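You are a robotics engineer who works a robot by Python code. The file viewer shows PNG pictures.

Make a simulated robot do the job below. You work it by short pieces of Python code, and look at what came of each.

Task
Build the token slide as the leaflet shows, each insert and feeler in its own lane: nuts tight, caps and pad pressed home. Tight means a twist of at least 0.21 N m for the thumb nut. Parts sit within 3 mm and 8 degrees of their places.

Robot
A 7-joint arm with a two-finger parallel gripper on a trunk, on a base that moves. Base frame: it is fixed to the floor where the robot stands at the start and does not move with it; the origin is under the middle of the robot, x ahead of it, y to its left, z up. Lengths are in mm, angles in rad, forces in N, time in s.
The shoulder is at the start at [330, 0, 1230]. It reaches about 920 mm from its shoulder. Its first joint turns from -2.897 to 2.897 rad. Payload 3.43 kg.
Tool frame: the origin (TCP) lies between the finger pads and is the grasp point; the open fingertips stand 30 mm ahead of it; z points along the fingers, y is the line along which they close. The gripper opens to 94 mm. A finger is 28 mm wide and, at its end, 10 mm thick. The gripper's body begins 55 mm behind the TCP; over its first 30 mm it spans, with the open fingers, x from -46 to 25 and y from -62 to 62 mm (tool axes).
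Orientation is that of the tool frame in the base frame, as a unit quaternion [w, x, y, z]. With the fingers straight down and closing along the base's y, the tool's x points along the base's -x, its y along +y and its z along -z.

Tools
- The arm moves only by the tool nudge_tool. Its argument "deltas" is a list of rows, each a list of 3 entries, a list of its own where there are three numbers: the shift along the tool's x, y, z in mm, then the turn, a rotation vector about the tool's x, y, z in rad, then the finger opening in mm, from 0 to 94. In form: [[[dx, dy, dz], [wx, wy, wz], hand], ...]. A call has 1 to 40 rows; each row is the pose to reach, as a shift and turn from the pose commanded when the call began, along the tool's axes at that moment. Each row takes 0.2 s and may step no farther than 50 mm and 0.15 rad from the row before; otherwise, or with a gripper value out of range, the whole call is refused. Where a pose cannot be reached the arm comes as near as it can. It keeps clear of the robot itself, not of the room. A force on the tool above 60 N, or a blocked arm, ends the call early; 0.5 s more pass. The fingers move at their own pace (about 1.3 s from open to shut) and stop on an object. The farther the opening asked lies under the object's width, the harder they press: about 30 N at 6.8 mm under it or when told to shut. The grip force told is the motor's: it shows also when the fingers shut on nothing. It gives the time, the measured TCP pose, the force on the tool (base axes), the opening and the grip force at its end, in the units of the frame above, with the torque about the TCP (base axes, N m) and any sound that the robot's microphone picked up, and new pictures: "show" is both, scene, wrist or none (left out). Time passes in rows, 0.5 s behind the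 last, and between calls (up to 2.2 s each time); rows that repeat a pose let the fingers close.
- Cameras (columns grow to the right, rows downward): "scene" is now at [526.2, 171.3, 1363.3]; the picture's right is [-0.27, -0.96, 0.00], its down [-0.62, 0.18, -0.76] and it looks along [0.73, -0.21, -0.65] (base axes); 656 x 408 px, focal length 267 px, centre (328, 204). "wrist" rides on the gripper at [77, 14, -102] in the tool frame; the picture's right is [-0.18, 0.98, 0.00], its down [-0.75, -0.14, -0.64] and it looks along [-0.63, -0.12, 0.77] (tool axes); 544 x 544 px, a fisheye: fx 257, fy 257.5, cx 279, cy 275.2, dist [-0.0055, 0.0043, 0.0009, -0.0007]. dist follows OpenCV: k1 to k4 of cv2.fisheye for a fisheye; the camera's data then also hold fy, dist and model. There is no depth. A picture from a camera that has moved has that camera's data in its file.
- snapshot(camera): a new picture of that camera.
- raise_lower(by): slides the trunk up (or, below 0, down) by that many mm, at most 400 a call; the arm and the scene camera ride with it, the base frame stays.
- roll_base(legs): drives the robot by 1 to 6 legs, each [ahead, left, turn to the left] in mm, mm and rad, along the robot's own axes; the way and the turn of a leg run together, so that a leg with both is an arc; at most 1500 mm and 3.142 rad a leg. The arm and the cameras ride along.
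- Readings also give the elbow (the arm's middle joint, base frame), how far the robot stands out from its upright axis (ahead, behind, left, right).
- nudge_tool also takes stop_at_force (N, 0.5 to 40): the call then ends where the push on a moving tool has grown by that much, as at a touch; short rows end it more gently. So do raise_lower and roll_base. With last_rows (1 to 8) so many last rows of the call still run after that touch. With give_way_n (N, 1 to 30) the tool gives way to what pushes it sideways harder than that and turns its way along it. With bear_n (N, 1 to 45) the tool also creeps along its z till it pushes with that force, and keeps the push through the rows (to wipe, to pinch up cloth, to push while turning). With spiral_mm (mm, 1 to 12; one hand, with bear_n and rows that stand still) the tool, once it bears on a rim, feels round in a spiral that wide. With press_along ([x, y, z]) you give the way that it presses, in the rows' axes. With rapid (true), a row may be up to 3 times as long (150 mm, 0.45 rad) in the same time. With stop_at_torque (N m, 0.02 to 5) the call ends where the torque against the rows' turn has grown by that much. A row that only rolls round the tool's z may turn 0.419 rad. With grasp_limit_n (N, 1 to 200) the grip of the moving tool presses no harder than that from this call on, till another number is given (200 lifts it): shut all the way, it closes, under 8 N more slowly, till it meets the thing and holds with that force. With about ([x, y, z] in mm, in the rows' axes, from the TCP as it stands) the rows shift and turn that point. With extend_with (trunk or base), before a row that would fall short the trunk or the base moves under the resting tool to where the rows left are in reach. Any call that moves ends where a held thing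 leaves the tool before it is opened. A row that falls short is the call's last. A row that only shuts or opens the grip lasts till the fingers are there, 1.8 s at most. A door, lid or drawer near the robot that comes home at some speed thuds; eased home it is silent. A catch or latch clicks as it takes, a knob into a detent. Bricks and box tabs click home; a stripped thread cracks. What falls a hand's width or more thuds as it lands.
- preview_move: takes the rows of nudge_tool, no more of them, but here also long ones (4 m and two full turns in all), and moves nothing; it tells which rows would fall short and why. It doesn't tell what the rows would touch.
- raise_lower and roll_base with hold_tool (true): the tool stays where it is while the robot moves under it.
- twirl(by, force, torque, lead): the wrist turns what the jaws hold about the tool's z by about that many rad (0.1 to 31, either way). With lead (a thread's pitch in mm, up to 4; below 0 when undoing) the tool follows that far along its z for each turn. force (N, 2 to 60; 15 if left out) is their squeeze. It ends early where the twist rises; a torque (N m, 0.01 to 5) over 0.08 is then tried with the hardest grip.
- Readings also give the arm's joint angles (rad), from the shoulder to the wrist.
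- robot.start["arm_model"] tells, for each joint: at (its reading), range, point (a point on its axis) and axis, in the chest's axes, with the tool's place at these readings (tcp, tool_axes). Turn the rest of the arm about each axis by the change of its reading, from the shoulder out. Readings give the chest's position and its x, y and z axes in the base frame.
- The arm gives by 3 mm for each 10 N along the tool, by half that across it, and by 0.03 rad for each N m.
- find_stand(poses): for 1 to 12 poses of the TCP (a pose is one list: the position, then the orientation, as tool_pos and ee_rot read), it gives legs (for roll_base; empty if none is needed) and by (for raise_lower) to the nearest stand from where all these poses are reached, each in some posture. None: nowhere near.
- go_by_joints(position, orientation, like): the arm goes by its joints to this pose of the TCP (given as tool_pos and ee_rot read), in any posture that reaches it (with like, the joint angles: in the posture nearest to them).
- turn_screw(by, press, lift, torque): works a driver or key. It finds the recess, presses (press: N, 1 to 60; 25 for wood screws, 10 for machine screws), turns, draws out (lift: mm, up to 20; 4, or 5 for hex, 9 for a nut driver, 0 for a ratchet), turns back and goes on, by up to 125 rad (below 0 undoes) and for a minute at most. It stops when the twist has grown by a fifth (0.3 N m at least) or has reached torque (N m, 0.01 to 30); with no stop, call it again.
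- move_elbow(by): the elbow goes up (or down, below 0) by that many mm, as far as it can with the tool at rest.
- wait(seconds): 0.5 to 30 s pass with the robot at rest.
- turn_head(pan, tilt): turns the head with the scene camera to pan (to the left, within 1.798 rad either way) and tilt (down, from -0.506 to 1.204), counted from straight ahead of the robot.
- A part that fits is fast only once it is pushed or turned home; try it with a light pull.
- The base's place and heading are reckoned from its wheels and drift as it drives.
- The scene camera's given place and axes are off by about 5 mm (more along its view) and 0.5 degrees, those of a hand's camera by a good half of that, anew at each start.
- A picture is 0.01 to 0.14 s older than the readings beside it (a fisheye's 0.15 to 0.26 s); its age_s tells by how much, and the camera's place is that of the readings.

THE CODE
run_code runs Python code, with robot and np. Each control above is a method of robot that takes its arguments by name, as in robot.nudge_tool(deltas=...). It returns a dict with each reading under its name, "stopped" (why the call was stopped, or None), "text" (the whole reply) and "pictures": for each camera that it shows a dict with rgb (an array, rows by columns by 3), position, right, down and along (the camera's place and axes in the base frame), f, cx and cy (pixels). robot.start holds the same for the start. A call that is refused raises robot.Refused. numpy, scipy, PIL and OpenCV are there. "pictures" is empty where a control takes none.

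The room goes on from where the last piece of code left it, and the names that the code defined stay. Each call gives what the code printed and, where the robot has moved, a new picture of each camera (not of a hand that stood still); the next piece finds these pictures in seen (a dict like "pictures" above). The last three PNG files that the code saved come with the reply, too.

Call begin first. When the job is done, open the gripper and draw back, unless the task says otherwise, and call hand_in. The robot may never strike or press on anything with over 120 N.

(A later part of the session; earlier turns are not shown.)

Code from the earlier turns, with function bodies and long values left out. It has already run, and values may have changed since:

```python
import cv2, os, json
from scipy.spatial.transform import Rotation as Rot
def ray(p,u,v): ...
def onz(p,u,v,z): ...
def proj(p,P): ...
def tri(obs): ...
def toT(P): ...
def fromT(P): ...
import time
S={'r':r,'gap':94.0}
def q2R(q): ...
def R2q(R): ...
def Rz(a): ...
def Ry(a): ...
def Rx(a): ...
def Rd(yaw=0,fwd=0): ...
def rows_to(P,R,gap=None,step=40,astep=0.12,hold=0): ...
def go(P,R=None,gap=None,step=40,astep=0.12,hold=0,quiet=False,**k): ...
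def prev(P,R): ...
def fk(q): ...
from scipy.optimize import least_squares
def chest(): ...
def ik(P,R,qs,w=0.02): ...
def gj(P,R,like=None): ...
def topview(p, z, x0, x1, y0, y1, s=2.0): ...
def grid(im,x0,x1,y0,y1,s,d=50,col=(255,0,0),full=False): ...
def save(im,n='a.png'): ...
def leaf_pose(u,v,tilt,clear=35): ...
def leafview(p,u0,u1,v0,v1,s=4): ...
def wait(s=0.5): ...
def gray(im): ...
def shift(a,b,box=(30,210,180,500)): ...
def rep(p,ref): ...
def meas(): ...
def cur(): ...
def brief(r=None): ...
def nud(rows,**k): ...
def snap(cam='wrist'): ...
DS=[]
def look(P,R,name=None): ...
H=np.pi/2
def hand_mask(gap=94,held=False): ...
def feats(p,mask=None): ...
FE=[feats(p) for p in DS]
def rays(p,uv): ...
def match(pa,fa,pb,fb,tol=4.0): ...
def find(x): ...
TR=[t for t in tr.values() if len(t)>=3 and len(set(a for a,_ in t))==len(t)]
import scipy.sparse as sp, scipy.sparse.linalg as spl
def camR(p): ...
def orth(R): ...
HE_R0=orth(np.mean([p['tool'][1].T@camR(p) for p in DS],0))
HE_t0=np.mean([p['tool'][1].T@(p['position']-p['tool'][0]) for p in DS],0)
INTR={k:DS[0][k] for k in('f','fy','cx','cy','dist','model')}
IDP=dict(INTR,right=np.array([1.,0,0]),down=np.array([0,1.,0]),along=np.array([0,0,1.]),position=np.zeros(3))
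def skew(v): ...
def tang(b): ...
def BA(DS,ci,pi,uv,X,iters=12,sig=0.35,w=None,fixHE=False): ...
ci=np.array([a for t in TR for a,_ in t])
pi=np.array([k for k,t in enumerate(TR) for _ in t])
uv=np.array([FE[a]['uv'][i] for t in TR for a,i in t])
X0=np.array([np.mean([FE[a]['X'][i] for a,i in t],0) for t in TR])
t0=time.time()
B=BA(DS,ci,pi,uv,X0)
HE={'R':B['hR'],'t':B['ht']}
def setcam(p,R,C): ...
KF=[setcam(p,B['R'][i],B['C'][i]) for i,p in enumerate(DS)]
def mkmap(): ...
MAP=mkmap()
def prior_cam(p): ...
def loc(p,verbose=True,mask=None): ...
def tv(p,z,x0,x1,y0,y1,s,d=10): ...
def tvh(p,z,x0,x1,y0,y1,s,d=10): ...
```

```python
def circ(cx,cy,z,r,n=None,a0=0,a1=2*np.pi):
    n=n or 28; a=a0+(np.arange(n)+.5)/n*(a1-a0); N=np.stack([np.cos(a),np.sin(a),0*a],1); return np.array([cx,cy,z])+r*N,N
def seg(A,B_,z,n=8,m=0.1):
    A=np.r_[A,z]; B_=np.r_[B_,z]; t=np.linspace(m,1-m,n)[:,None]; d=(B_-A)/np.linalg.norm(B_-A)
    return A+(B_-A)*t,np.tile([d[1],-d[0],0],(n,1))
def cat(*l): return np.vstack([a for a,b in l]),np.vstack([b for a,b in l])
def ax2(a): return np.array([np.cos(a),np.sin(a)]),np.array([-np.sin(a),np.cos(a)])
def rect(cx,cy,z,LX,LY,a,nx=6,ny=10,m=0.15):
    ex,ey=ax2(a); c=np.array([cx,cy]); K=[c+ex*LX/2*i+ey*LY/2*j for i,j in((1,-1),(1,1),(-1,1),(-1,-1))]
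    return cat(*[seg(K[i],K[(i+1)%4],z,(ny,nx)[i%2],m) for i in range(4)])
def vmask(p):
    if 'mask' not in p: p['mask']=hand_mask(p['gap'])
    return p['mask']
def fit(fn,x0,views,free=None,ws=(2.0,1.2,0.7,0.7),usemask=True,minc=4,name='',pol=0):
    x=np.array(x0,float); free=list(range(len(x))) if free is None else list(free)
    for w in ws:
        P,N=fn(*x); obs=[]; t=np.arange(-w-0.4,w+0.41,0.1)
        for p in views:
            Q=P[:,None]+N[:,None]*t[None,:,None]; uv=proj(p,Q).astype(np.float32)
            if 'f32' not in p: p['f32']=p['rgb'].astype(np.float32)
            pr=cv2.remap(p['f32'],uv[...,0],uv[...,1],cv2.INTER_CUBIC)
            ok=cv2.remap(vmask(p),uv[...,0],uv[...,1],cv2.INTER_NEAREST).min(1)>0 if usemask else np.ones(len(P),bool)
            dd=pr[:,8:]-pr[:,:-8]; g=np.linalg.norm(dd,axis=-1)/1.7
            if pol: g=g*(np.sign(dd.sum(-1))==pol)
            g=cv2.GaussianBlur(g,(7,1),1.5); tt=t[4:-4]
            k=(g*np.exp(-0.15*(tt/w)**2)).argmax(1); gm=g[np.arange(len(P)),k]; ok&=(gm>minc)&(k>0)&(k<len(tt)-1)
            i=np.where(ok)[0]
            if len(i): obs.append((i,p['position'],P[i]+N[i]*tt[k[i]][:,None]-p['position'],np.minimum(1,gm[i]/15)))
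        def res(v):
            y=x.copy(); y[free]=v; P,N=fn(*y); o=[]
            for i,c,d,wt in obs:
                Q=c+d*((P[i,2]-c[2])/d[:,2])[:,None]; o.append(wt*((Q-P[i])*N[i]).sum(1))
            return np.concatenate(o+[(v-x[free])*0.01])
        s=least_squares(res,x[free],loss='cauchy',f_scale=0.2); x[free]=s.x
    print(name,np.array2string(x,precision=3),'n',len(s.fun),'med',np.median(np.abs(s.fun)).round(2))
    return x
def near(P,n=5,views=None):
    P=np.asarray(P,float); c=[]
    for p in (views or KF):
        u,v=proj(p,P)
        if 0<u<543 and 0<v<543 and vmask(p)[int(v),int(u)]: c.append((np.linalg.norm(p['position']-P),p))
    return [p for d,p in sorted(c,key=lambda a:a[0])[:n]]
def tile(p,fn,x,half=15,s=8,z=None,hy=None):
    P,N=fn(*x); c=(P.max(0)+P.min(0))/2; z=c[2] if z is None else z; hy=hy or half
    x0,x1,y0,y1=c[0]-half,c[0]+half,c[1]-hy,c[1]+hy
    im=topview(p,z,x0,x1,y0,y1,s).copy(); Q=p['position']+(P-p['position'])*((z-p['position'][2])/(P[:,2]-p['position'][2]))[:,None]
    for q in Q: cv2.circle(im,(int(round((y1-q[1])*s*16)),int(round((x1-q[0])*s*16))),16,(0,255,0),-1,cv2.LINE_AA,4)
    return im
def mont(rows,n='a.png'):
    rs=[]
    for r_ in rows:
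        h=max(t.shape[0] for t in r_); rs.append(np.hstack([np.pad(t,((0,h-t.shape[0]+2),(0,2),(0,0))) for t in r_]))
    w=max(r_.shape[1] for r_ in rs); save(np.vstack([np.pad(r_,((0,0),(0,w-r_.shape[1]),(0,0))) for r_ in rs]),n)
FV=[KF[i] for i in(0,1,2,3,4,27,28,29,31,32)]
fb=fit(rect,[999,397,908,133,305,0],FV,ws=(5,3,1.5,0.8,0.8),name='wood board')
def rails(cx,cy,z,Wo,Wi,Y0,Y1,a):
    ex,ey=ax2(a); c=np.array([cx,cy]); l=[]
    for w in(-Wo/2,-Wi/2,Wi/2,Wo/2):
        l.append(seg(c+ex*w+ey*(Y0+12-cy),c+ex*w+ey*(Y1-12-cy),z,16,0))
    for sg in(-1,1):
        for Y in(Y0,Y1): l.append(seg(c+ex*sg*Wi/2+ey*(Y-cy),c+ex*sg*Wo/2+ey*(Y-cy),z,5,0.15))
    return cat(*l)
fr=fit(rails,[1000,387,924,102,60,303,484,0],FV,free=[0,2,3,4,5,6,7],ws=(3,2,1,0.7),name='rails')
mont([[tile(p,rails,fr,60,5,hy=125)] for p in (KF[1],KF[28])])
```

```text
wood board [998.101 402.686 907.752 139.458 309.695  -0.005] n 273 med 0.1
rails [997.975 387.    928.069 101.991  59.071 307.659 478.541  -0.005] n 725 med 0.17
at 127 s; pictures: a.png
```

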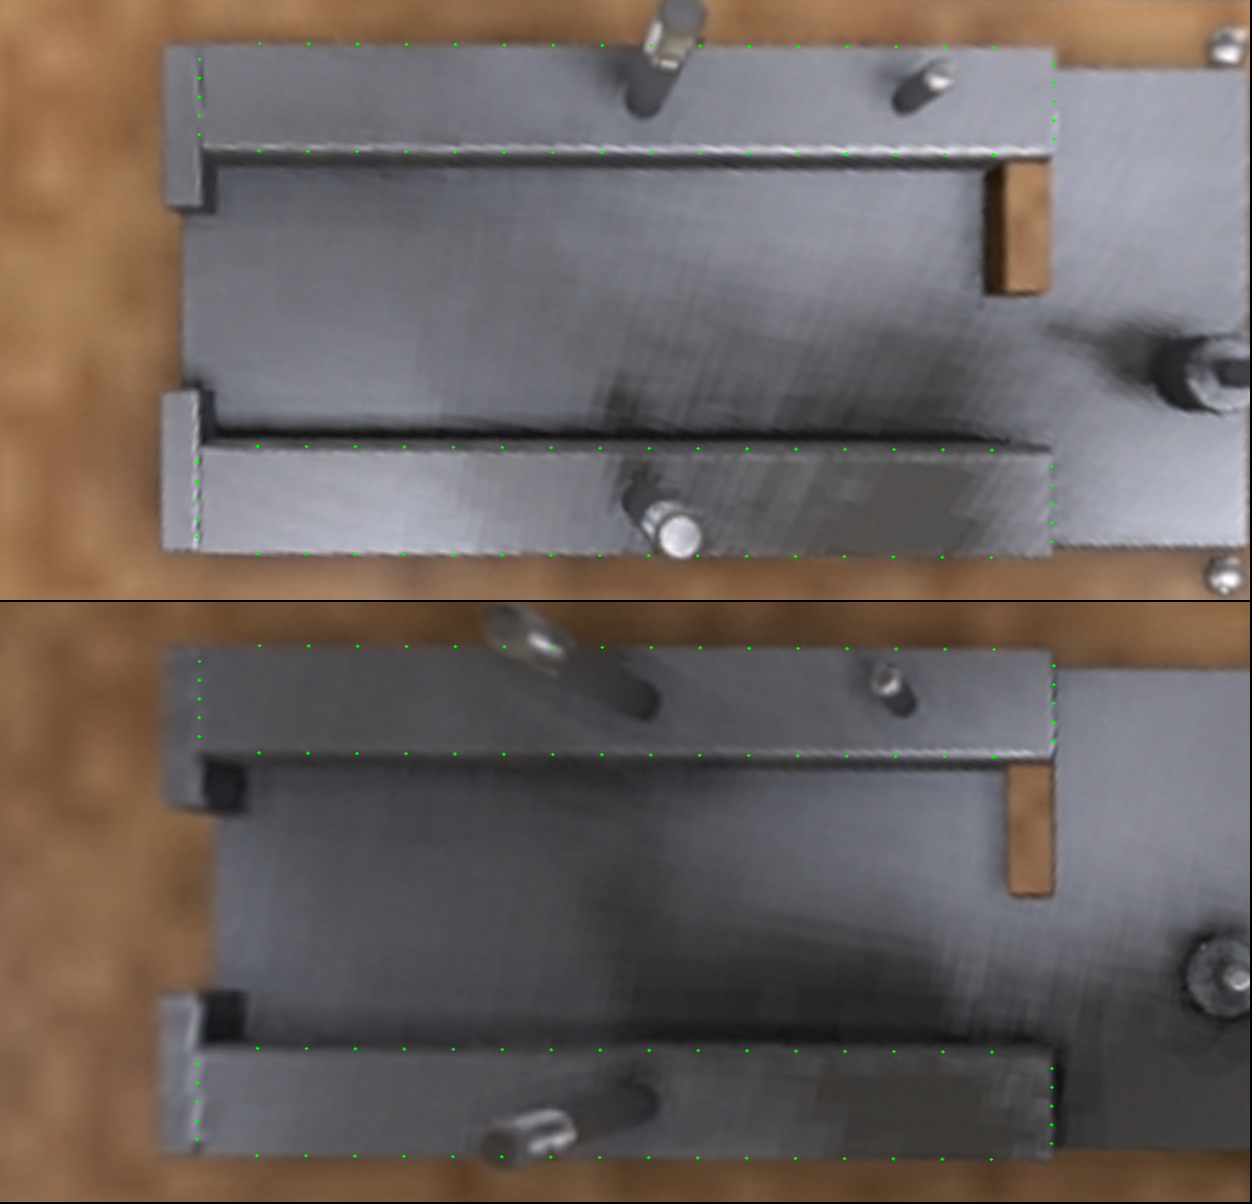

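```python
def fitv(fn,x0,views,free=None,ws=(2.0,1.2,0.7,0.7),minc=4,name=''):
    # fn(cam_position,*x): outline that depends on the view
    x=np.array(x0,float); free=list(range(len(x))) if free is None else list(free)
    for w in ws:
        obs=[]; t=np.arange(-w-0.4,w+0.41,0.1)
        for p in views:
            P,N=fn(p['position'],*x)
            Q=P[:,None]+N[:,None]*t[None,:,None]; uv=proj(p,Q).astype(np.float32)
            if 'f32' not in p: p['f32']=p['rgb'].astype(np.float32)
            pr=cv2.remap(p['f32'],uv[...,0],uv[...,1],cv2.INTER_CUBIC)
            ok=cv2.remap(vmask(p),uv[...,0],uv[...,1],cv2.INTER_NEAREST).min(1)>0
            g=cv2.GaussianBlur(np.linalg.norm(pr[:,8:]-pr[:,:-8],axis=-1)/1.7,(7,1),1.5); tt=t[4:-4]
            k=(g*np.exp(-0.15*(tt/w)**2)).argmax(1); gm=g[np.arange(len(P)),k]; ok&=(gm>minc)&(k>0)&(k<len(tt)-1)
            i=np.where(ok)[0]
            if len(i): obs.append((i,p['position'],P[i]+N[i]*tt[k[i]][:,None]-p['position'],np.minimum(1,gm[i]/15)))
        def res(v):
            y=x.copy(); y[free]=v; o=[]
            for i,c,d,wt in obs:
                P,N=fn(c,*y); Q=c+d*((P[i,2]-c[2])/d[:,2])[:,None]; o.append(wt*((Q-P[i])*N[i]).sum(1))
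            return np.concatenate(o+[(v-x[free])*0.01])
        s=least_squares(res,x[free],loss='cauchy',f_scale=0.2); x[free]=s.x
    print(name,np.array2string(x,precision=2),'n',len(s.fun),'med',np.median(np.abs(s.fun)).round(2))
    return x
def cyl(c,cx,cy,r,z0,z1,top=True,bot=True):
    # silhouette of an upright cylinder: two sides, far half of the top, near half of the foot
    d=np.array([cx,cy])-c[:2]; a=np.arctan2(d[1],d[0]); da=np.arcsin(min(0.9,r/np.linalg.norm(d))); l=[]
    for sg in(-1,1):
        b=a+sg*(np.pi/2+da); n=np.array([np.cos(b),np.sin(b),0]); zs=np.linspace(z0+1,z1-1,7)
        l.append((np.array([[cx,cy,z] for z in zs])+r*n,np.tile(n,(7,1))))
    if top: l.append(circ(cx,cy,z1,r,8,a-1.3,a+1.3))
    if bot: l.append(circ(cx,cy,z0,r,8,a+np.pi-1.3,a+np.pi+1.3))
    return cat(*l)
cylb=lambda c,*x: cyl(c,*x,top=False)
cylt=lambda c,*x: cyl(c,*x,bot=False)
cyls=lambda c,*x: cyl(c,*x,top=False,bot=False)
def sideview(p,c,w=12,z0=905,z1=980,s=7,marks=()):
    d=np.array(c[:2])-p['position'][:2]; d/=np.linalg.norm(d); e=np.array([d[1],-d[0],0])
    Z,U=np.meshgrid(np.arange(z1,z0,-1/s),np.arange(-w,w,1/s),indexing='ij'); P=np.array([c[0],c[1],0])+U[...,None]*e+Z[...,None]*np.array([0,0,1.])
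    uv=proj(p,P).astype(np.float32); im=cv2.remap(p['rgb'],uv[...,0],uv[...,1],cv2.INTER_CUBIC)
    for z in np.arange(np.ceil(z0/5)*5,z1,5):
        v=int((z1-z)*s); cv2.line(im,(0,v),(6,v),(255,0,0),1); cv2.putText(im,f'{z-900:g}',(8,v+4),0,0.35,(255,0,0),1)
    return im
stF=fitv(cylb,[1038,388,3.5,928,950],FV,free=[0,1,2],name='far stud low')
stN=fitv(cylb,[958,388,3.5,928,950],FV,free=[0,1,2],name='near stud low')
stFt=fitv(cylt,[1038,388,4,960,974],FV,free=[0,1,2,4],ws=(3,2,1,.7),name='far stud top')
stNt=fitv(cylt,[958,388,4,960,974],FV,free=[0,1,2,4],ws=(3,2,1,.7),name='near stud top')
pw=fitv(cylb,[1037.7,336.5,2.5,928,940],FV,free=[0,1,2],name='pawl pin')
po=fitv(cyl,[984,272,7,914,928],FV,ws=(3,2,1,.7),name='post boss')
ws_=fit(rect,[1013,312,926,27,9,-0.005],FV,free=[0,1,2,3,4],name='wood stop')
pl=fit(lambda cx,Y0,z,W: cat(seg([cx-W/2,Y0+2],[cx-W/2,300],z),seg([cx+W/2,Y0+2],[cx+W/2,300],z),seg([cx-W/2,Y0],[cx-25,Y0],z),seg([cx+5,Y0],[cx+W/2,Y0],z)),[997.4,255,914,102],FV,ws=(3,2,1,.7),name='plate')
mont([[sideview(KF[i],c) for i,c in((3,stF),(4,stF),(27,stN),(32,stN),(3,pw),(27,pw),(1,po),(6,po))]])
```

```text
far stud low [1038.08  389.55    3.83  928.    950.  ] n 182 med 0.11
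near stud low [957.95 390.06   3.85 928.   950.  ] n 199 med 0.11
far stud top [1038.05  389.89    3.77  960.    974.98] n 173 med 0.14
near stud top [958.12 389.93   3.85 960.   975.02] n 153 med 0.16
pawl pin [1037.79  337.35    2.79  928.    940.  ] n 185 med 0.11
post boss [983.43 272.6    7.78 916.48 926.37] n 251 med 0.19
wood stop [1013.623  312.104  927.421   27.287    9.13    -0.005] n 325 med 0.11
plate [997.474 259.914 916.047 100.938] n 291 med 0.1
at 127 s; pictures: a.png
```

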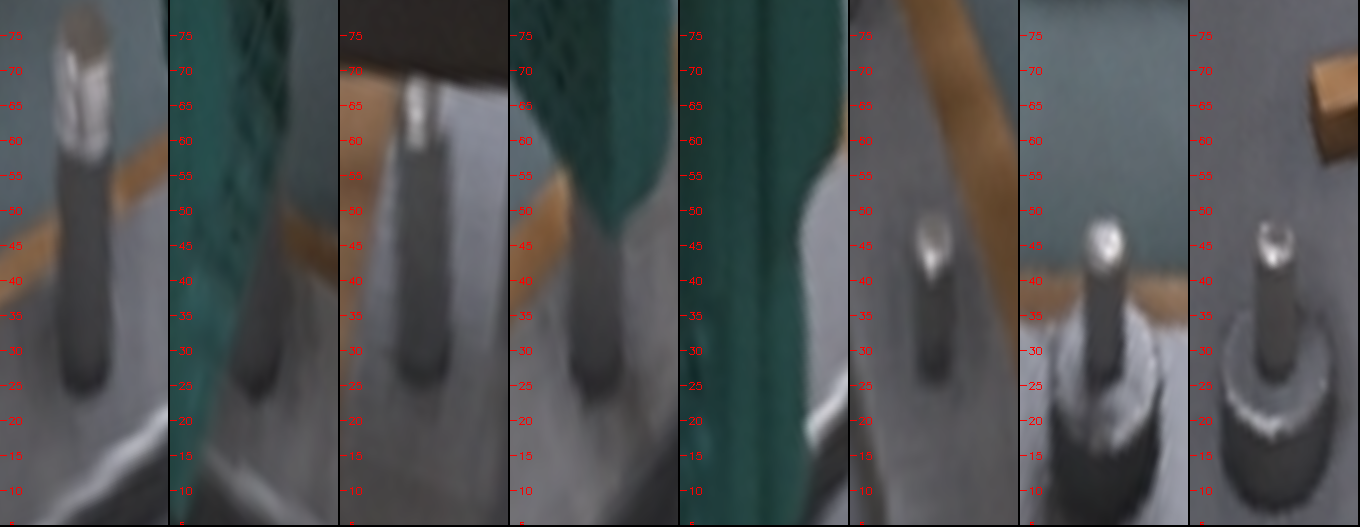

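```python
SV=[KF[i] for i in(14,15,16,17,18,19,20,35,36)]
def sbody(cx,cy,z,W,L,a):
    ex,ey=ax2(a); c=np.array([cx,cy]); K=lambda i,j: c+ex*i+ey*j
    return cat(seg(K(W/2,-L/2),K(W/2,L/2),z,16,.04),seg(K(-W/2,-L/2),K(-W/2,L/2),z,16,.04),seg(K(-W/2,-L/2),K(W/2,-L/2),z,10),seg(K(-W/2,L/2),K(-18,L/2),z,4,.2),seg(K(18,L/2),K(W/2,L/2),z,4,.2))
sb=fit(sbody,[1220.5,-53,924,56,160,-0.008],SV,ws=(3,2,1,.7),name='slide body')
def slots(cx,cy,z,pitch,w,L,a):
    ex,ey=ax2(a); return cat(*[rect(*(np.array([cx,cy])+ex*pitch*i),z,w,L,a,2,5,0.25) for i in range(-2,3)])
ss=fit(slots,[1221,1.5,924,10.5,7,27,-0.008],SV,ws=(2,1,.7,.7),name='slots')
sp1=fitv(cyl,[1233.5,-93.5,2.8,924,933],SV,free=[0,1,2,4],name='rack pin 1')
sp2=fitv(cyl,[1233,-123.5,2.8,924,933],SV,free=[0,1,2,4],name='rack pin 2')
sp3=fitv(cyl,[1206,-104,3,924,935],SV,free=[0,1,2,4],name='spring pin')
def tongue(cx,Y,z,W,a):
    ex,ey=ax2(a); c=np.array([cx,Y]); K=lambda i,j: c+ex*i+ey*j
    return cat(seg(K(W/2,-50),K(W/2,-18),z,8),seg(K(-W/2,-50),K(-W/2,-2),z,10),seg(K(-W/2,0),K(W/2,0),z,8))
tg=fit(tongue,[1221.5,81,924,34,-0.008],SV,free=[0,1,2,3],ws=(3,2,1,.7),name='tongue')
tb=fit(rect,[1221.5,74.5,938,24,6,-0.008],[KF[14],KF[15],KF[20],KF[35]],free=[0,1,2,3,4],ws=(3,2,1,.7),name='tab')
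allf=lambda *a: cat(sbody(*sb),slots(*ss),tongue(*tg),rect(*tb))
mont([[tile(p,allf,(),36,6,z=924,hy=118)] for p in (KF[15],KF[14])])
mont([[sideview(KF[i],c,w,900,950,8) for i,c,w in((14,sp3,12),(11,sp3,12),(12,(1221.5,74.5),30),(13,(1221.5,74.5),30))]],'b.png')
```

```text
slide body [1220.557  -53.968  924.635   55.977  159.22    -0.007] n 397 med 0.11
slots [1220.865    1.168  924.711   10.48     6.922   26.929   -0.006] n 577 med 0.1
rack pin 1 [1232.4   -93.66    2.48  924.    935.81] n 208 med 0.19
rack pin 2 [1232.16 -123.59    2.62  924.    934.29] n 207 med 0.22
spring pin [1206.49 -103.52    2.84  924.    933.36] n 226 med 0.19
tongue [1221.653   80.524  923.853   33.822   -0.008] n 164 med 0.12
tab [1221.338   74.986  940.857   22.399    6.425   -0.008] n 133 med 0.09
at 127 s; pictures: a.png, b.png
```

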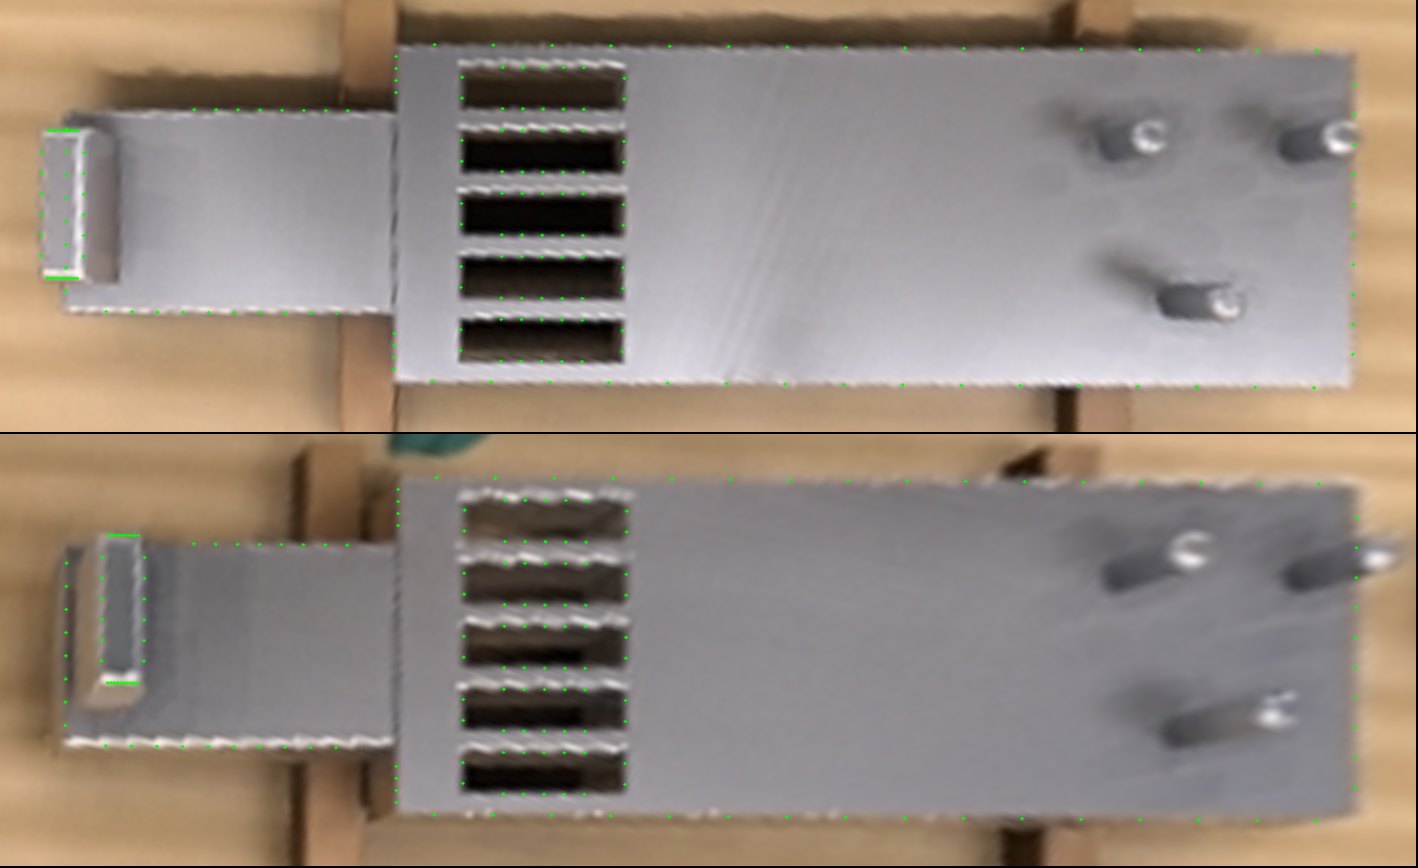

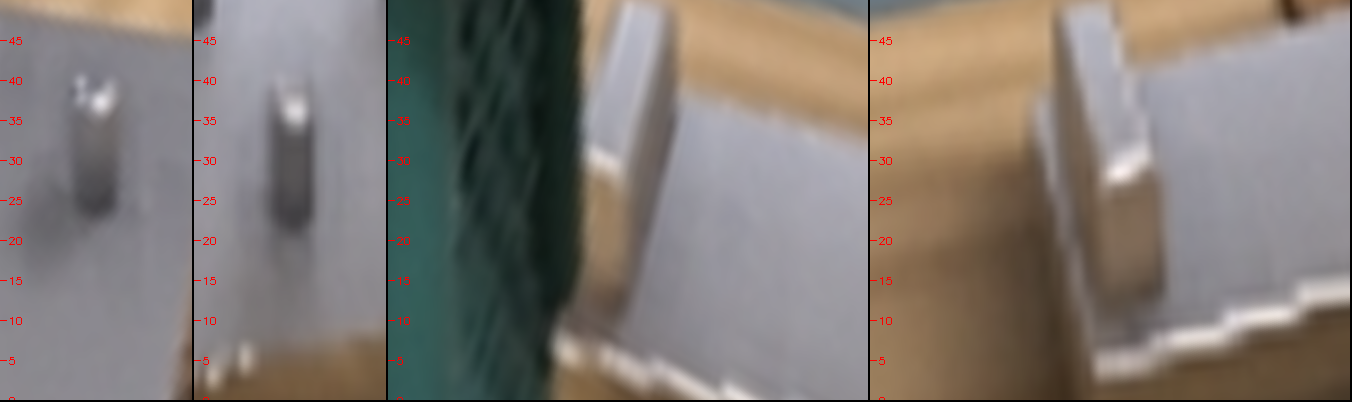

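```python
def here(w=0.6,verbose=True,upd=True):
    if w: wait(w)
    q=loc(snap(),verbose); S['last']=q
    if upd: S['est']=q['T']
    return q
def servo(P,R,gap=None,tol=0.25,n=3,verbose=False,**k):
    P=np.asarray(P,float)
    r=go(P,R,gap,quiet=True,**k)
    if r['stopped']: raise RuntimeError(r['stopped'])
    for i in range(n+1):
        q=here(verbose=verbose); e=q['T'][0]+q['T'][1][:,2]*30-P-R[:,2]*30; er=Rot.from_matrix(q['T'][1]@R.T).as_rotvec()
        if (np.abs(e).max()<tol and np.abs(er).max()<0.003) or i==n: break
        go(P,R,quiet=True)
    print(f"servo {P.round(1)} tries={i} tip err={e.round(2)} rot={(er*1000).round(1)} n={q['n']} F={toT(S['r']['mean force']).round(1)} gap={S['r']['finger_gap']}")
    return q
go([1000,300,1060],Rd(H),0)
print(S['r'].keys()); wait(.5); print(S['r'].keys())
q=servo([998,440,990],Rd(H),verbose=True)
```

```text
t=129.2 est=[1000.  300. 1060.] rd=[1001.3  300.7 1058.9] yaw=1.567 F=[0.1 0.3 0. ] T=[-0.03 -0.02 -0.01] gap=0.0 g=16.3
dict_keys(['stopped', 'text', 'time_s', 'tool_pos', 'ee_rot', 'contact_force', 'ft_torque', 'finger_gap', 'grasp_force', 'joint angles', 'elbow', "joints allow a turn about the tool's z of", 'trunk travel left (down, up)', 'robot x, y, heading', 'stands out', 'chest position', 'chest axes', 'head pan, tilt', 'pictures'])
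dict_keys(['stopped', 'text', 'time_s', 'tool_pos', 'ee_rot', 'contact_force', 'mean force', 'ft_torque', 'finger_gap', 'grasp_force', 'joint angles', 'elbow', 'trunk travel left (down, up)', 'robot x, y, heading', 'stands out', 'chest position', 'chest axes', 'head pan, tilt', 'pictures'])
loc n=136/143 T=[999.63 439.89 988.21] -est=[ 1.63 -0.11 -1.79] -rd=[ 0.3 -0.6 -1.2] rot-est=[-4.9  0.4 -2.3] sd=[0.13 0.18 0.24]
loc n=132/147 T=[998.16 439.69 990.35] -est=[ 0.16 -0.31  0.35] -rd=[-0.5 -0.6 -0.3] rot-est=[-3.8  0.7 -1.3] sd=[0.13 0.19 0.25]
loc n=127/140 T=[997.83 439.46 990.64] -est=[-0.17 -0.54  0.64] -rd=[-0.6 -0.6 -0.2] rot-est=[ 4.9  1.6 -1.7] sd=[0.14 0.19 0.25]
loc n=137/143 T=[998.38 440.45 990.13] -est=[0.38 0.45 0.13] -rd=[-0.7 -0.1 -1.2] rot-est=[ 4.8  2.5 -1.9] sd=[0.15 0.2  0.26]
servo [998. 440. 990.] tries=3 tip err=[0.3  0.6  0.13] rot=[ 4.8  2.5 -1.9] n=137 F=[ 0.2  0.1 -0.2] gap=0.0
at 135 s; pictures: scene, wrist
```

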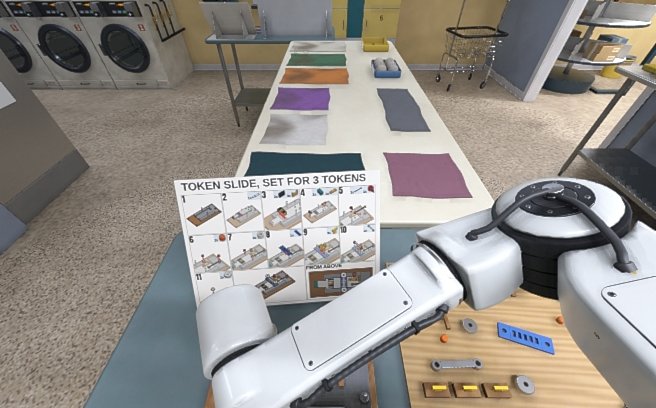

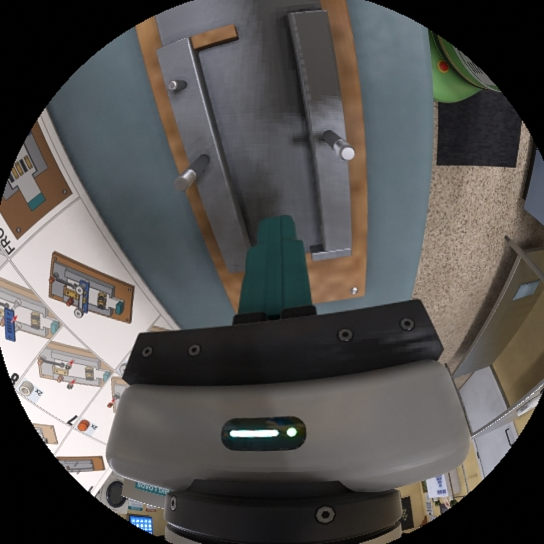

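```python
def here(w=0.6,verbose=True,upd=True,kr=0.0,tipz=30):
    if w: wait(w)
    q=loc(snap(),verbose); S['last']=q
    if upd:
        T,Rt=q['T']; Re=S['est'][1]; d=Rot.from_matrix(Rt@Re.T).as_rotvec()
        g=np.where(np.abs(d)>0.008,1-0.004/np.maximum(np.abs(d),1e-9),kr)
        Re=Rot.from_rotvec(d*g).as_matrix()@Re
        S['est']=(T+(Rt[:,2]-Re[:,2])*tipz,Re)
    return q
def servo(P,R,gap=None,tol=0.25,n=3,verbose=False,**k):
    P=np.asarray(P,float)
    r=go(P,R,gap,quiet=True,**k)
    if r['stopped']: raise RuntimeError(r['stopped'])
    for i in range(n+1):
        q=here(verbose=verbose,kr=0.4 if i==0 else 0); e=q['T'][0]+q['T'][1][:,2]*30-P-R[:,2]*30; er=Rot.from_matrix(q['T'][1]@R.T).as_rotvec()
        if (np.abs(e).max()<tol and np.abs(er).max()<0.008) or i==n: break
        go(P,R,quiet=True)
    print(f"servo {P.round(1)} tries={i} tip err={e.round(2)} rot={(er*1000).round(1)} n={q['n']} F={toT(S['r']['mean force']).round(1)} gap={S['r']['finger_gap']}")
    return q
def toolcam(p):
    q=dict(p); q['right'],q['down'],q['along']=HE['R'].T.copy(); q['position']=HE['t'].copy(); q.pop('mask',None); return q
for uvp in [(262,218),(276,215),(292,216),(192,233),(199,233),(359,206),(372,205)]: print(uvp,onz(toolcam(q),*uvp,30))
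q=servo([998,440,956],Rd(H),verbose=True)
f0=toT(S['r']['mean force'])
for z in np.arange(952,940,-1.0):
    go([998,440,z],Rd(H),quiet=True,hold=4); F=toT(S['r']['mean force'])-f0
    q=here(0,False,False); print(z,q['T'][0].round(2),meas()[0].round(1),F.round(2))
    if F[2]>5: break
go([998,440,960],Rd(H))
```

```text
(262, 218) [15.657 -7.035 30.   ]
(276, 215) [16.022  1.206 30.   ]
(292, 216) [13.732 10.057 30.   ]
(192, 233) [ 14.971 -51.562  30.   ]
(199, 233) [ 13.941 -47.115  30.   ]
(359, 206) [14.208 49.331 30.   ]
(372, 205) [13.897 57.314 30.   ]
loc n=98/104 T=[998.05 439.43 955.07] -est=[ 0.05 -0.57 -0.93] -rd=[-0.1 -0.5 -0.3] rot-est=[-2.7 -6.8  6.6] sd=[0.19 0.18 0.25]
loc n=102/111 T=[997.58 440.63 956.57] -est=[-0.42  0.63  0.57] -rd=[-0.1  0.1  0.6] rot-est=[-3.  -7.1  6.3] sd=[0.19 0.19 0.26]
loc n=84/98 T=[998.41 439.72 955.81] -est=[ 0.41 -0.28 -0.19] -rd=[-0.8  0.2 -0.5] rot-est=[-3.  -6.1  6.4] sd=[0.19 0.19 0.25]
loc n=89/96 T=[998.01 440.79 955.97] -est=[ 0.01  0.79 -0.03] -rd=[-1.1  0.8 -0. ] rot-est=[-2.4 -6.7  6.5] sd=[0.22 0.21 0.27]
servo [998. 440. 956.] tries=3 tip err=[ 0.21  0.72 -0.03] rot=[-2.4 -6.7  6.5] n=89 F=[-0.1 -0.2  0.3] gap=0.0
952.0 [997.38 439.6  952.13] [997.  440.4 951.2] [ 0.25  0.42 -0.56]
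951.0 [996.91 439.92 951.  ] [997.8 439.3 951.7] [ 0.03  0.14 -0.35]
950.0 [996.9  439.94 950.28] [997.1 438.9 950. ] [ 0.25  0.46 -0.31]
949.0 [996.98 440.04 950.06] [997.1 438.9 949.9] [ 1.07 -0.01  1.79]
948.0 [996.83 440.04 950.11] [997.1 438.9 949.8] [ 0.79 -0.92  4.55]
947.0 [996.74 440.05 950.13] [997.1 438.9 949.8] [ 0.79 -1.57  7.25]
t=146.5 est=[998. 440. 960.] rd=[998.4 440.1 959.9] yaw=1.577 F=[-0.2  0.4  0. ] T=[-0.05  0.04  0.  ] gap=0.0 g=17.8
at 147 s; pictures: scene, wrist
```

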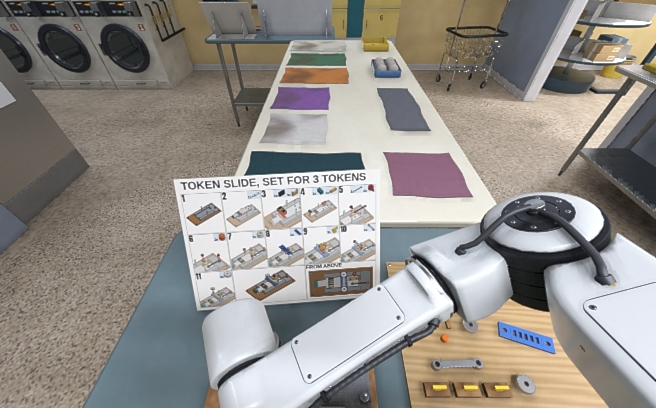

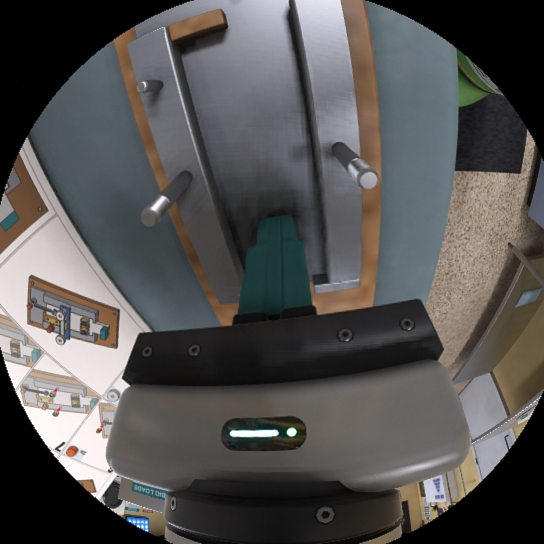

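```python
TIP=34.0
def tip(q): return q['T'][0]+q['T'][1][:,2]*TIP
for d in [(0,0),(0,.3),(0,.6),(0,.9),(0,.6),(0,.3),(0,0),(.3,0),(.6,0),(.9,0),(.6,0),(.3,0),(0,0)]:
    go([998+d[0],440+d[1],960],Rd(H),quiet=True); q=here(0.5,False,False)
    print(d,(tip(q)-[998,440,926]).round(2),(1000*Rot.from_matrix(q['T'][1]@Rd(H).T).as_rotvec()).round(1))
def big(im,box,k=5): return cv2.resize(im[box[0]:box[1],box[2]:box[3]],None,fx=k,fy=k,interpolation=cv2.INTER_CUBIC)
br=lambda im,g=0.6: (255*(im/255.)**g).astype(np.uint8)
mont([[br(big(KF[10]['rgb'],(195,335,120,230))),br(big(KF[10]['rgb'],(195,335,345,455))),br(big(q['rgb'],(195,335,225,325)))]])
```

```text
(0, 0) [-0.62 -0.21 -0.58] [-2.2 -6.9  8. ]
(0, 0.3) [-0.54 -0.19 -0.65] [-2.1 -6.9  7.9]
(0, 0.6) [-0.6  -0.17 -0.61] [-2.  -6.7  7.8]
(0, 0.9) [-0.8   1.04 -0.55] [-1.6 -7.8  7.6]
(0, 0.6) [-0.9   0.95 -0.46] [-1.7 -7.3  7.5]
(0, 0.3) [-0.2   0.3  -0.23] [-1.8 -7.6  6.3]
(0, 0) [-0.28  0.29 -0.05] [-2.5 -6.9  6.2]
(0.3, 0) [-0.29  0.44 -0.06] [-2.6 -6.9  5.7]
(0.6, 0) [-0.29  0.09 -0.02] [-2.2 -6.7  7.3]
(0.9, 0) [ 0.59 -0.74  0.2 ] [-1.6 -6.5  7.3]
(0.6, 0) [ 0.54 -0.74  0.25] [-2.4 -6.5  7.2]
(0.3, 0) [-0.4  -0.67 -0.03] [-2.4 -5.9  7.3]
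(0, 0) [-0.24 -0.7  -0.1 ] [-2.3 -6.1  7.7]
at 158 s; pictures: scene, wrist, a.png
```

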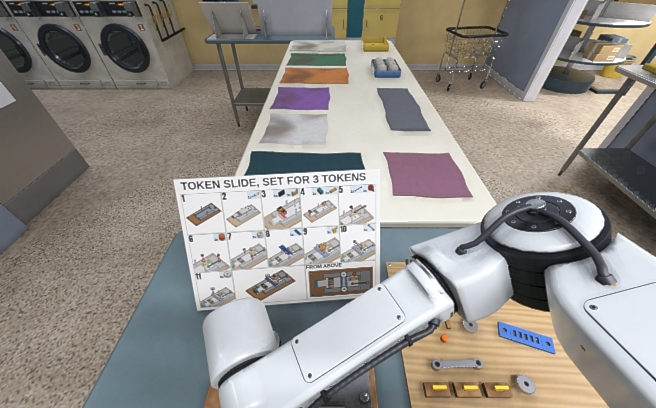

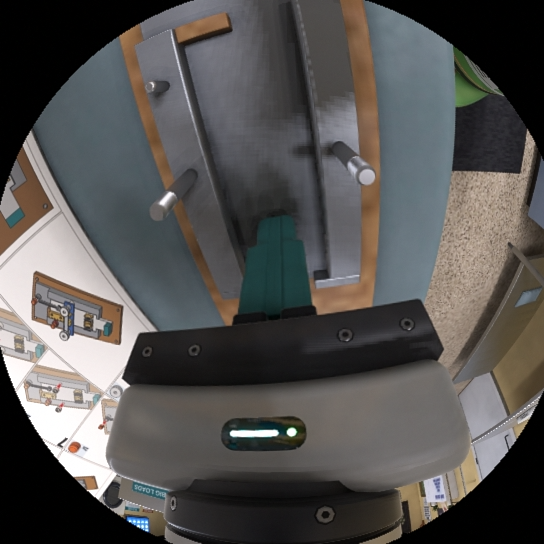

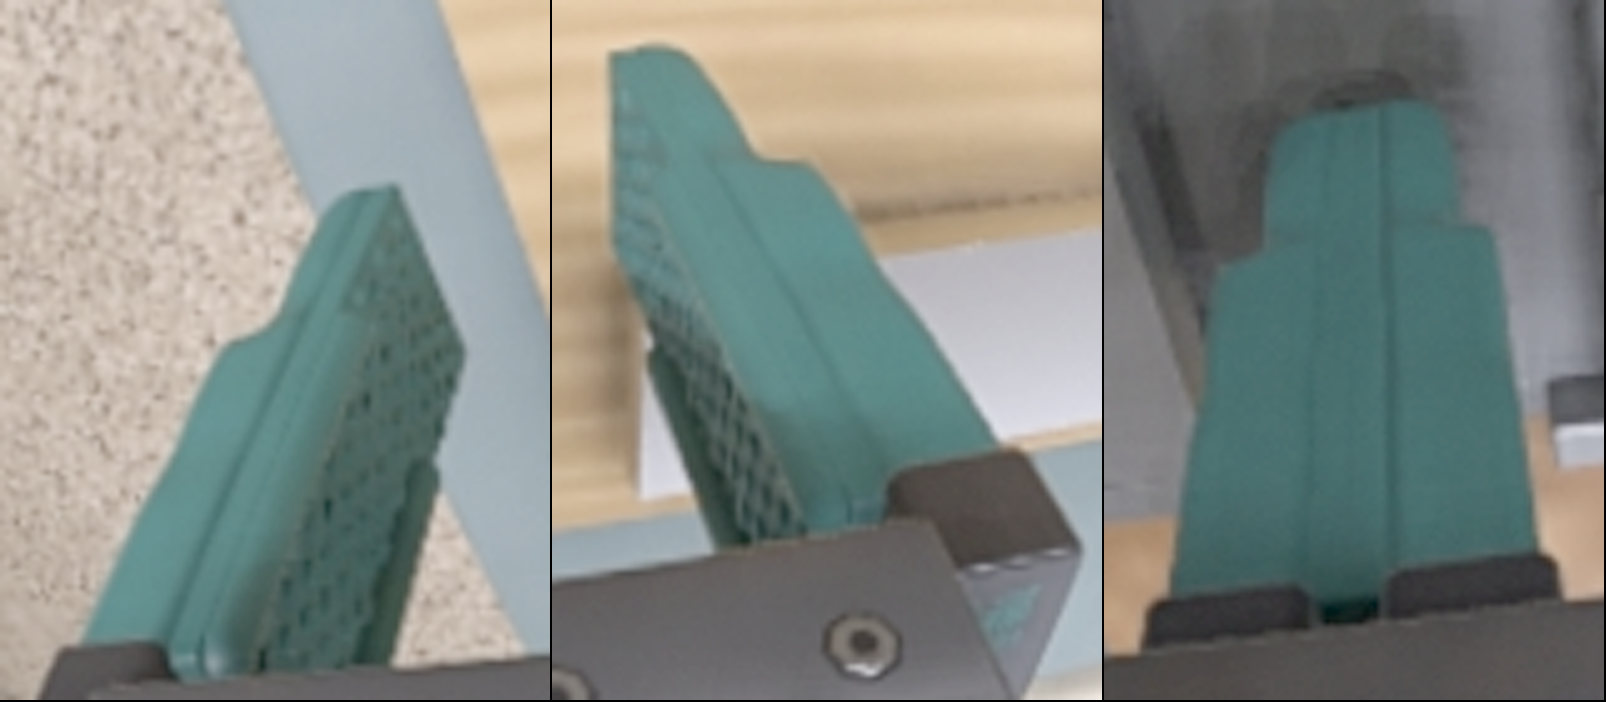

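```python
for z in(30,32,34): print(z,[onz(toolcam(q),u-.4,v-.4,z)[:2].round(1) for u,v in[(356.8,205.6),(357.2,246),(199.4,232),(213,265.4)]])
PARTS={}; tl=[]
def mfit(name,fn,x0,free=None,n=6,half=15,hy=None,ws=(2.5,1.5,1,.7),vd=False):
    V=near(x0[:2]+[920],n)
    x=(fitv if vd else fit)(fn,x0,V,free=free,ws=ws,name=name); PARTS[name]=x
    for p in V[:2]: tl.append(tile(p,(lambda *a: fn(p['position'],*a)) if vd else fn,x,half,6,hy=hy))
    return x
ring=lambda cx,cy,z,ro,ri: cat(circ(cx,cy,z,ro),circ(cx,cy,z,ri,14))
mfit('nut1',ring,[1004.5,-27,920,15,4.2],half=18)
mfit('nut2',ring,[1111.3,34.5,920,15,4.2],half=18)
mfit('sp1',ring,[1165.5,-9,919,9,4.3],half=18)
mfit('sp2',ring,[1174,-189,919,9,4.3],half=18,ws=(4,3,2,1,.7))
mfit('cap1',cyl,[1089.5,96.5,7,905,917],free=[0,1,2,4],vd=True,half=18)
mfit('cap2',cyl,[1122.5,-171.3,7,905,917],free=[0,1,2,4],vd=True,half=18)
mfit('pawl',lambda cx,cy,z,ro,ri: cat(circ(cx,cy,z,ro,20,2.3,6.7),circ(cx,cy,z,ri,14)),[1216.5,139,914,9,3.5],half=18)
mont([tl[:6],tl[6:12],tl[12:]+[topview(KF[i],920,1195,1250,-215,-155,4) for i in(17,16,10)]])
```

```text
30 [array([14.9, 47.8]), array([-13.4,  47.5]), array([ 14.9, -46.8]), array([-11.4, -46.9])]
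32 [array([13.9, 48.3]), array([-14.8,  48. ]), array([ 13.9, -47.7]), array([-12.8, -47.8])]
34 [array([12.9, 48.8]), array([-16.3,  48.5]), array([ 12.9, -48.6]), array([-14.2, -48.8])]
nut1 [1004.179  -26.793  919.778   13.863    4.117] n 253 med 0.16
nut2 [1110.619   34.223  919.89    14.496    4.095] n 251 med 0.2
sp1 [1164.532   -8.906  918.674    8.919    4.441] n 249 med 0.1
sp2 [1175.132 -188.789  919.026    6.839    2.492] n 154 med 0.14
cap1 [1086.27   95.06    6.8   905.    914.12] n 180 med 0.15
cap2 [1124.29 -170.98    6.91  905.    916.41] n 184 med 0.1
pawl [1216.648  138.842  913.786    8.838    3.446] n 209 med 0.13
at 158 s; pictures: a.png
```

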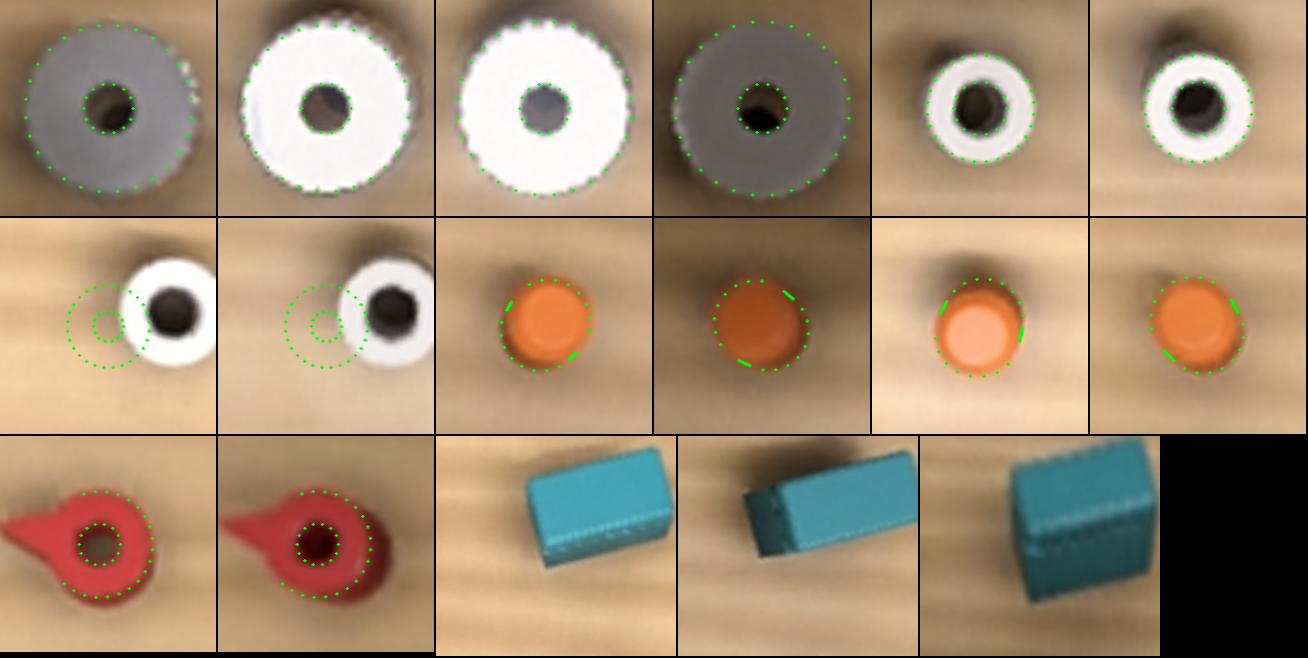

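```python
def probe(P,R,z1,step=1.0,lim=3,show=True,gap=None):
    P=np.array(P,float); wait(0.6); f0=toT(S['r']['mean force']); z=P[2]
    while z>z1+1e-6:
        z=max(z1,z-step); go([P[0],P[1],z],R,gap,quiet=True,hold=4); F=toT(S['r']['mean force'])-f0
        if show: print(f'  z={z:.1f} rd={meas()[0].round(1)} F={F.round(1)}')
        if F[2]>lim or np.hypot(*F[:2])>12: break
    return z,F
go([998,440,975],Rd(H),quiet=True); servo([998,430,968],Rd(H),56,n=1)
probe([998,430,965],Rd(H),955); here(0,upd=False)
go([998,430,1030],Rd(H))
tl=[]
mfit('sp2',ring,[1177.5,-199.5,919,9,4.3],half=18)
mfit('cap1',cyl,[1086.5,95,7,905,916.5],free=[0,1,2,4],vd=True,half=18)
mfit('pad',rect,[1236,-196,927,16,33,0.25],half=24,ws=(4,3,2,1,.7))
for i in range(2): mfit(f'blank{i}',rect,[931,-28-55*i,927,6,26,0],half=10,hy=20)
for i in range(3): mfit(f'feel{i}',rect,[998,137-55*i,929,5,24,0],half=10,hy=20)
def horns(cx,cy,z,w,L,a):
    ex,ey=ax2(a); c=np.array([cx,cy]); K=lambda i,j: c+ex*i+ey*j
    return cat(*[seg(K(sx*w/2,sy*(L/2-2.6)),K(sx*w/2,sy*L/2),z,3,.25) for sx in(-1,1) for sy in(-1,1)],*[seg(K(-w/2,sy*L/2),K(w/2,sy*L/2),z,4,.2) for sy in(-1,1)])
for i in range(3): mfit(f'crad{i}',horns,[931.5,137-55*i,927,6,26,0],free=[0,1,2,3,4],half=10,hy=20)
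mont([tl[:6],tl[6:12],tl[12:18],tl[18:]])
```

```text
servo [998. 430. 968.] tries=1 tip err=[-0.06  0.79  0.38] rot=[-7.8  2.  -2.8] n=108 F=[ 0.1  0.2 -0. ] gap=56.5
  z=964.0 rd=[999.  429.1 963.6] F=[-0.2 -0.1 -0.1]
  z=963.0 rd=[999.4 429.3 963.2] F=[-0.3  0.3  0.1]
  z=962.0 rd=[999.8 429.8 962.5] F=[-0.2 -0.   0.5]
  z=961.0 rd=[999.7 429.8 962.4] F=[-0.4 -1.   4.7]
loc n=104/110 T=[998.41 429.98 961.89] -est=[ 0.41 -0.02  0.89] -rd=[-1.3  0.2 -0.5] rot-est=[-5.5 -0.3 -2.3] sd=[0.17 0.19 0.25]
t=167.2 est=[ 998.  430. 1030.] rd=[ 998.   429.8 1029.1] yaw=1.567 F=[-0.4  0.3 -0.3] T=[-0.    0.01  0.02] gap=56.7 g=0.0
sp2 [1177.383 -199.709  918.778    8.883    4.354] n 257 med 0.1
cap1 [1086.26   95.09    6.78  905.    916.7 ] n 180 med 0.12
pad [1233.171 -195.973  925.251   17.036   33.069    0.267] n 197 med 0.15
blank0 [930.709 -27.122 929.111   6.043  25.86   -0.004] n 185 med 0.11
blank1 [930.4   -82.176 928.941   6.233  26.762  -0.006] n 190 med 0.11
feel0 [996.723 137.514 932.204   4.933  23.934  -0.003] n 179 med 0.1
feel1 [996.554  82.577 932.375   4.8    23.872  -0.002] n 198 med 0.09
feel2 [996.17   27.59  932.441   4.815  23.718  -0.002] n 198 med 0.1
crad0 [931.858 137.818 928.799   5.927  25.945   0.   ] n 115 med 0.11
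crad1 [931.575  82.928 928.506   5.633  25.725   0.   ] n 123 med 0.11
crad2 [931.262  27.726 928.561   5.643  26.066   0.   ] n 119 med 0.16
at 167 s; pictures: scene, wrist, a.png
```

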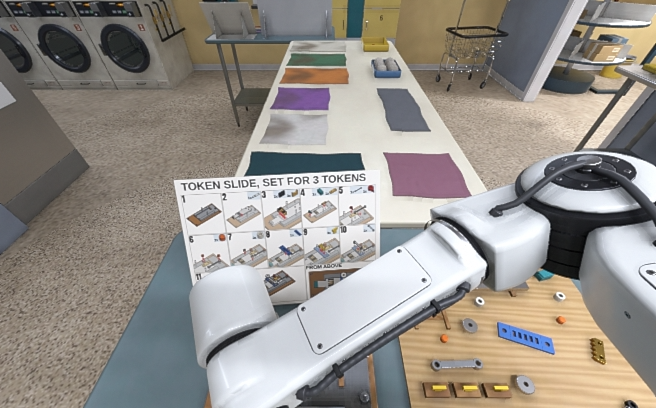

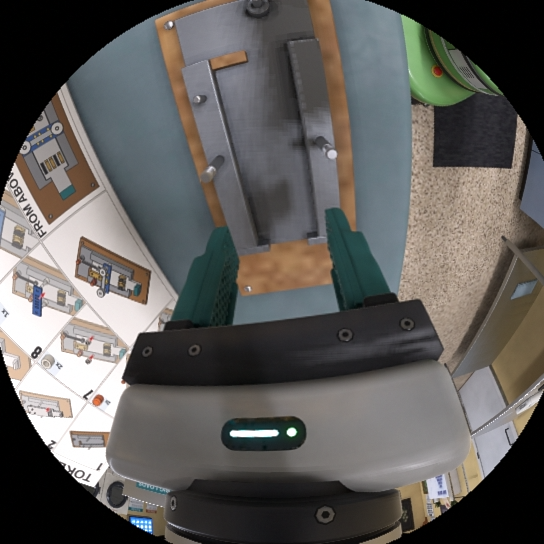

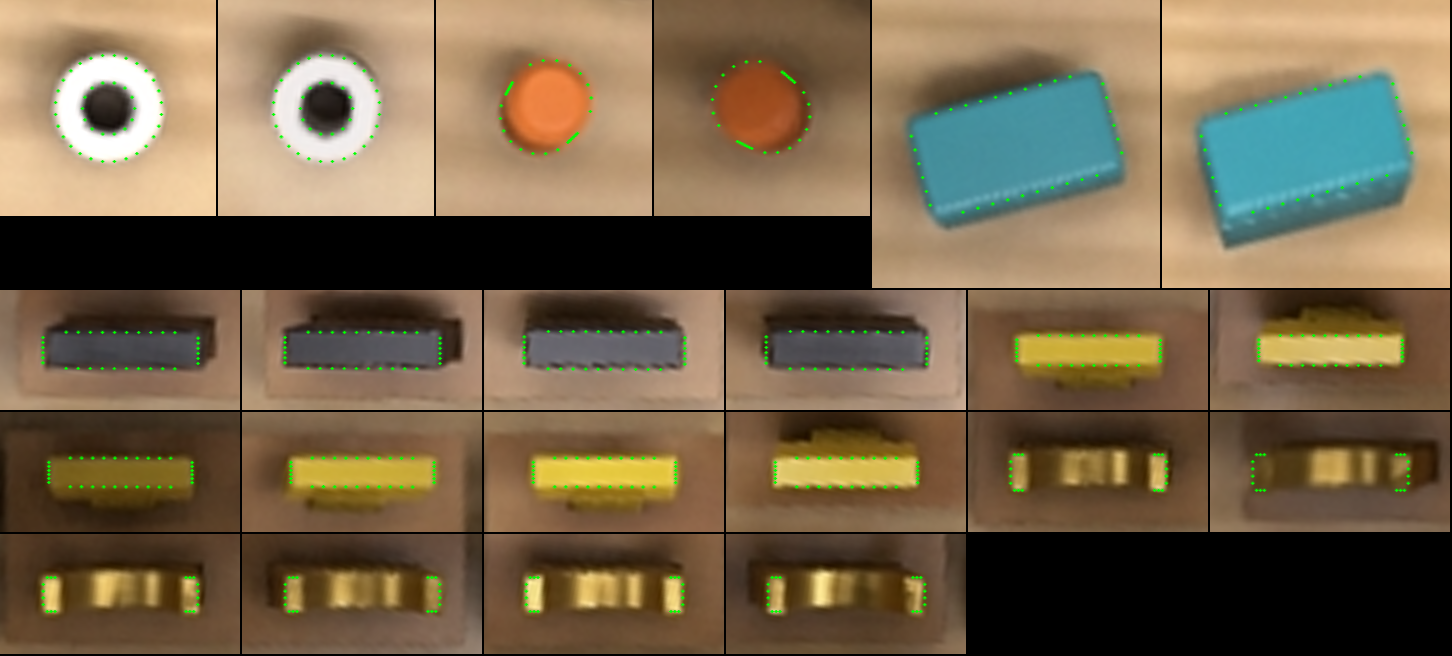

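```python
def T(x,y,z): return np.array([x,y,z+TIP],float)   # TCP for a fingertip place, hand upright
def servo(P,R,gap=None,tol=0.45,n=2,verbose=False,**k):
    P=np.asarray(P,float)
    r=go(P,R,gap,quiet=True,**k)
    if r['stopped']: raise RuntimeError(r['stopped'])
    for i in range(n+1):
        q=here(verbose=verbose,upd=False); e=tip(q)-P-R[:,2]*TIP; er=Rot.from_matrix(q['T'][1]@R.T).as_rotvec()
        g=np.where(np.abs(e)>1.2,1-0.4/np.maximum(np.abs(e),1e-9),0.6); gr=np.where(np.abs(er)>0.008,1-0.005/np.maximum(np.abs(er),1e-9),0.3)
        if (np.abs(e[:2]).max()<tol and abs(e[2])<0.8 and np.abs(er).max()<0.009) or i==n: break
        Re=Rot.from_rotvec(er*gr).as_matrix()@R
        S['est']=(P+e*g+(R[:,2]-Re[:,2])*TIP,Re)
        go(P,R,quiet=True)
    print(f"servo tip={(P+R[:,2]*TIP).round(1)} tries={i} err={e.round(2)} rot={(er*1000).round(1)} n={q['n']} F={toT(S['r']['mean force']).round(1)} gap={S['r']['finger_gap']}")
    return q
def grip(g,hold=3,**k):
    r=nud([[[0,0,0],[0,0,0],float(g)]]*(1+hold),**k); brief(); return r
Rs=Rd(H-0.007)
go([1000,200,1060],Rs,68,quiet=True)
go(T(1220.7,-33,1000),Rs,quiet=True)
servo(T(1220.7,-33,945),Rs)
q=servo(T(1220.7,-33,917.7),Rs,stop_at_force=5)
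```

```text
servo tip=[1220.7  -33.   945. ] tries=2 err=[0.32 0.14 0.93] rot=[-2.6 -2.6  3.6] n=9 F=[ 0.  -0.1  0. ] gap=67.4
servo tip=[1220.7  -33.   917.7] tries=0 err=[-0.4   0.34  0.51] rot=[-3.1 -1.2  4.1] n=4 F=[-0.3 -0.2 -0.1] gap=67.4
at 176 s; pictures: scene, wrist
```

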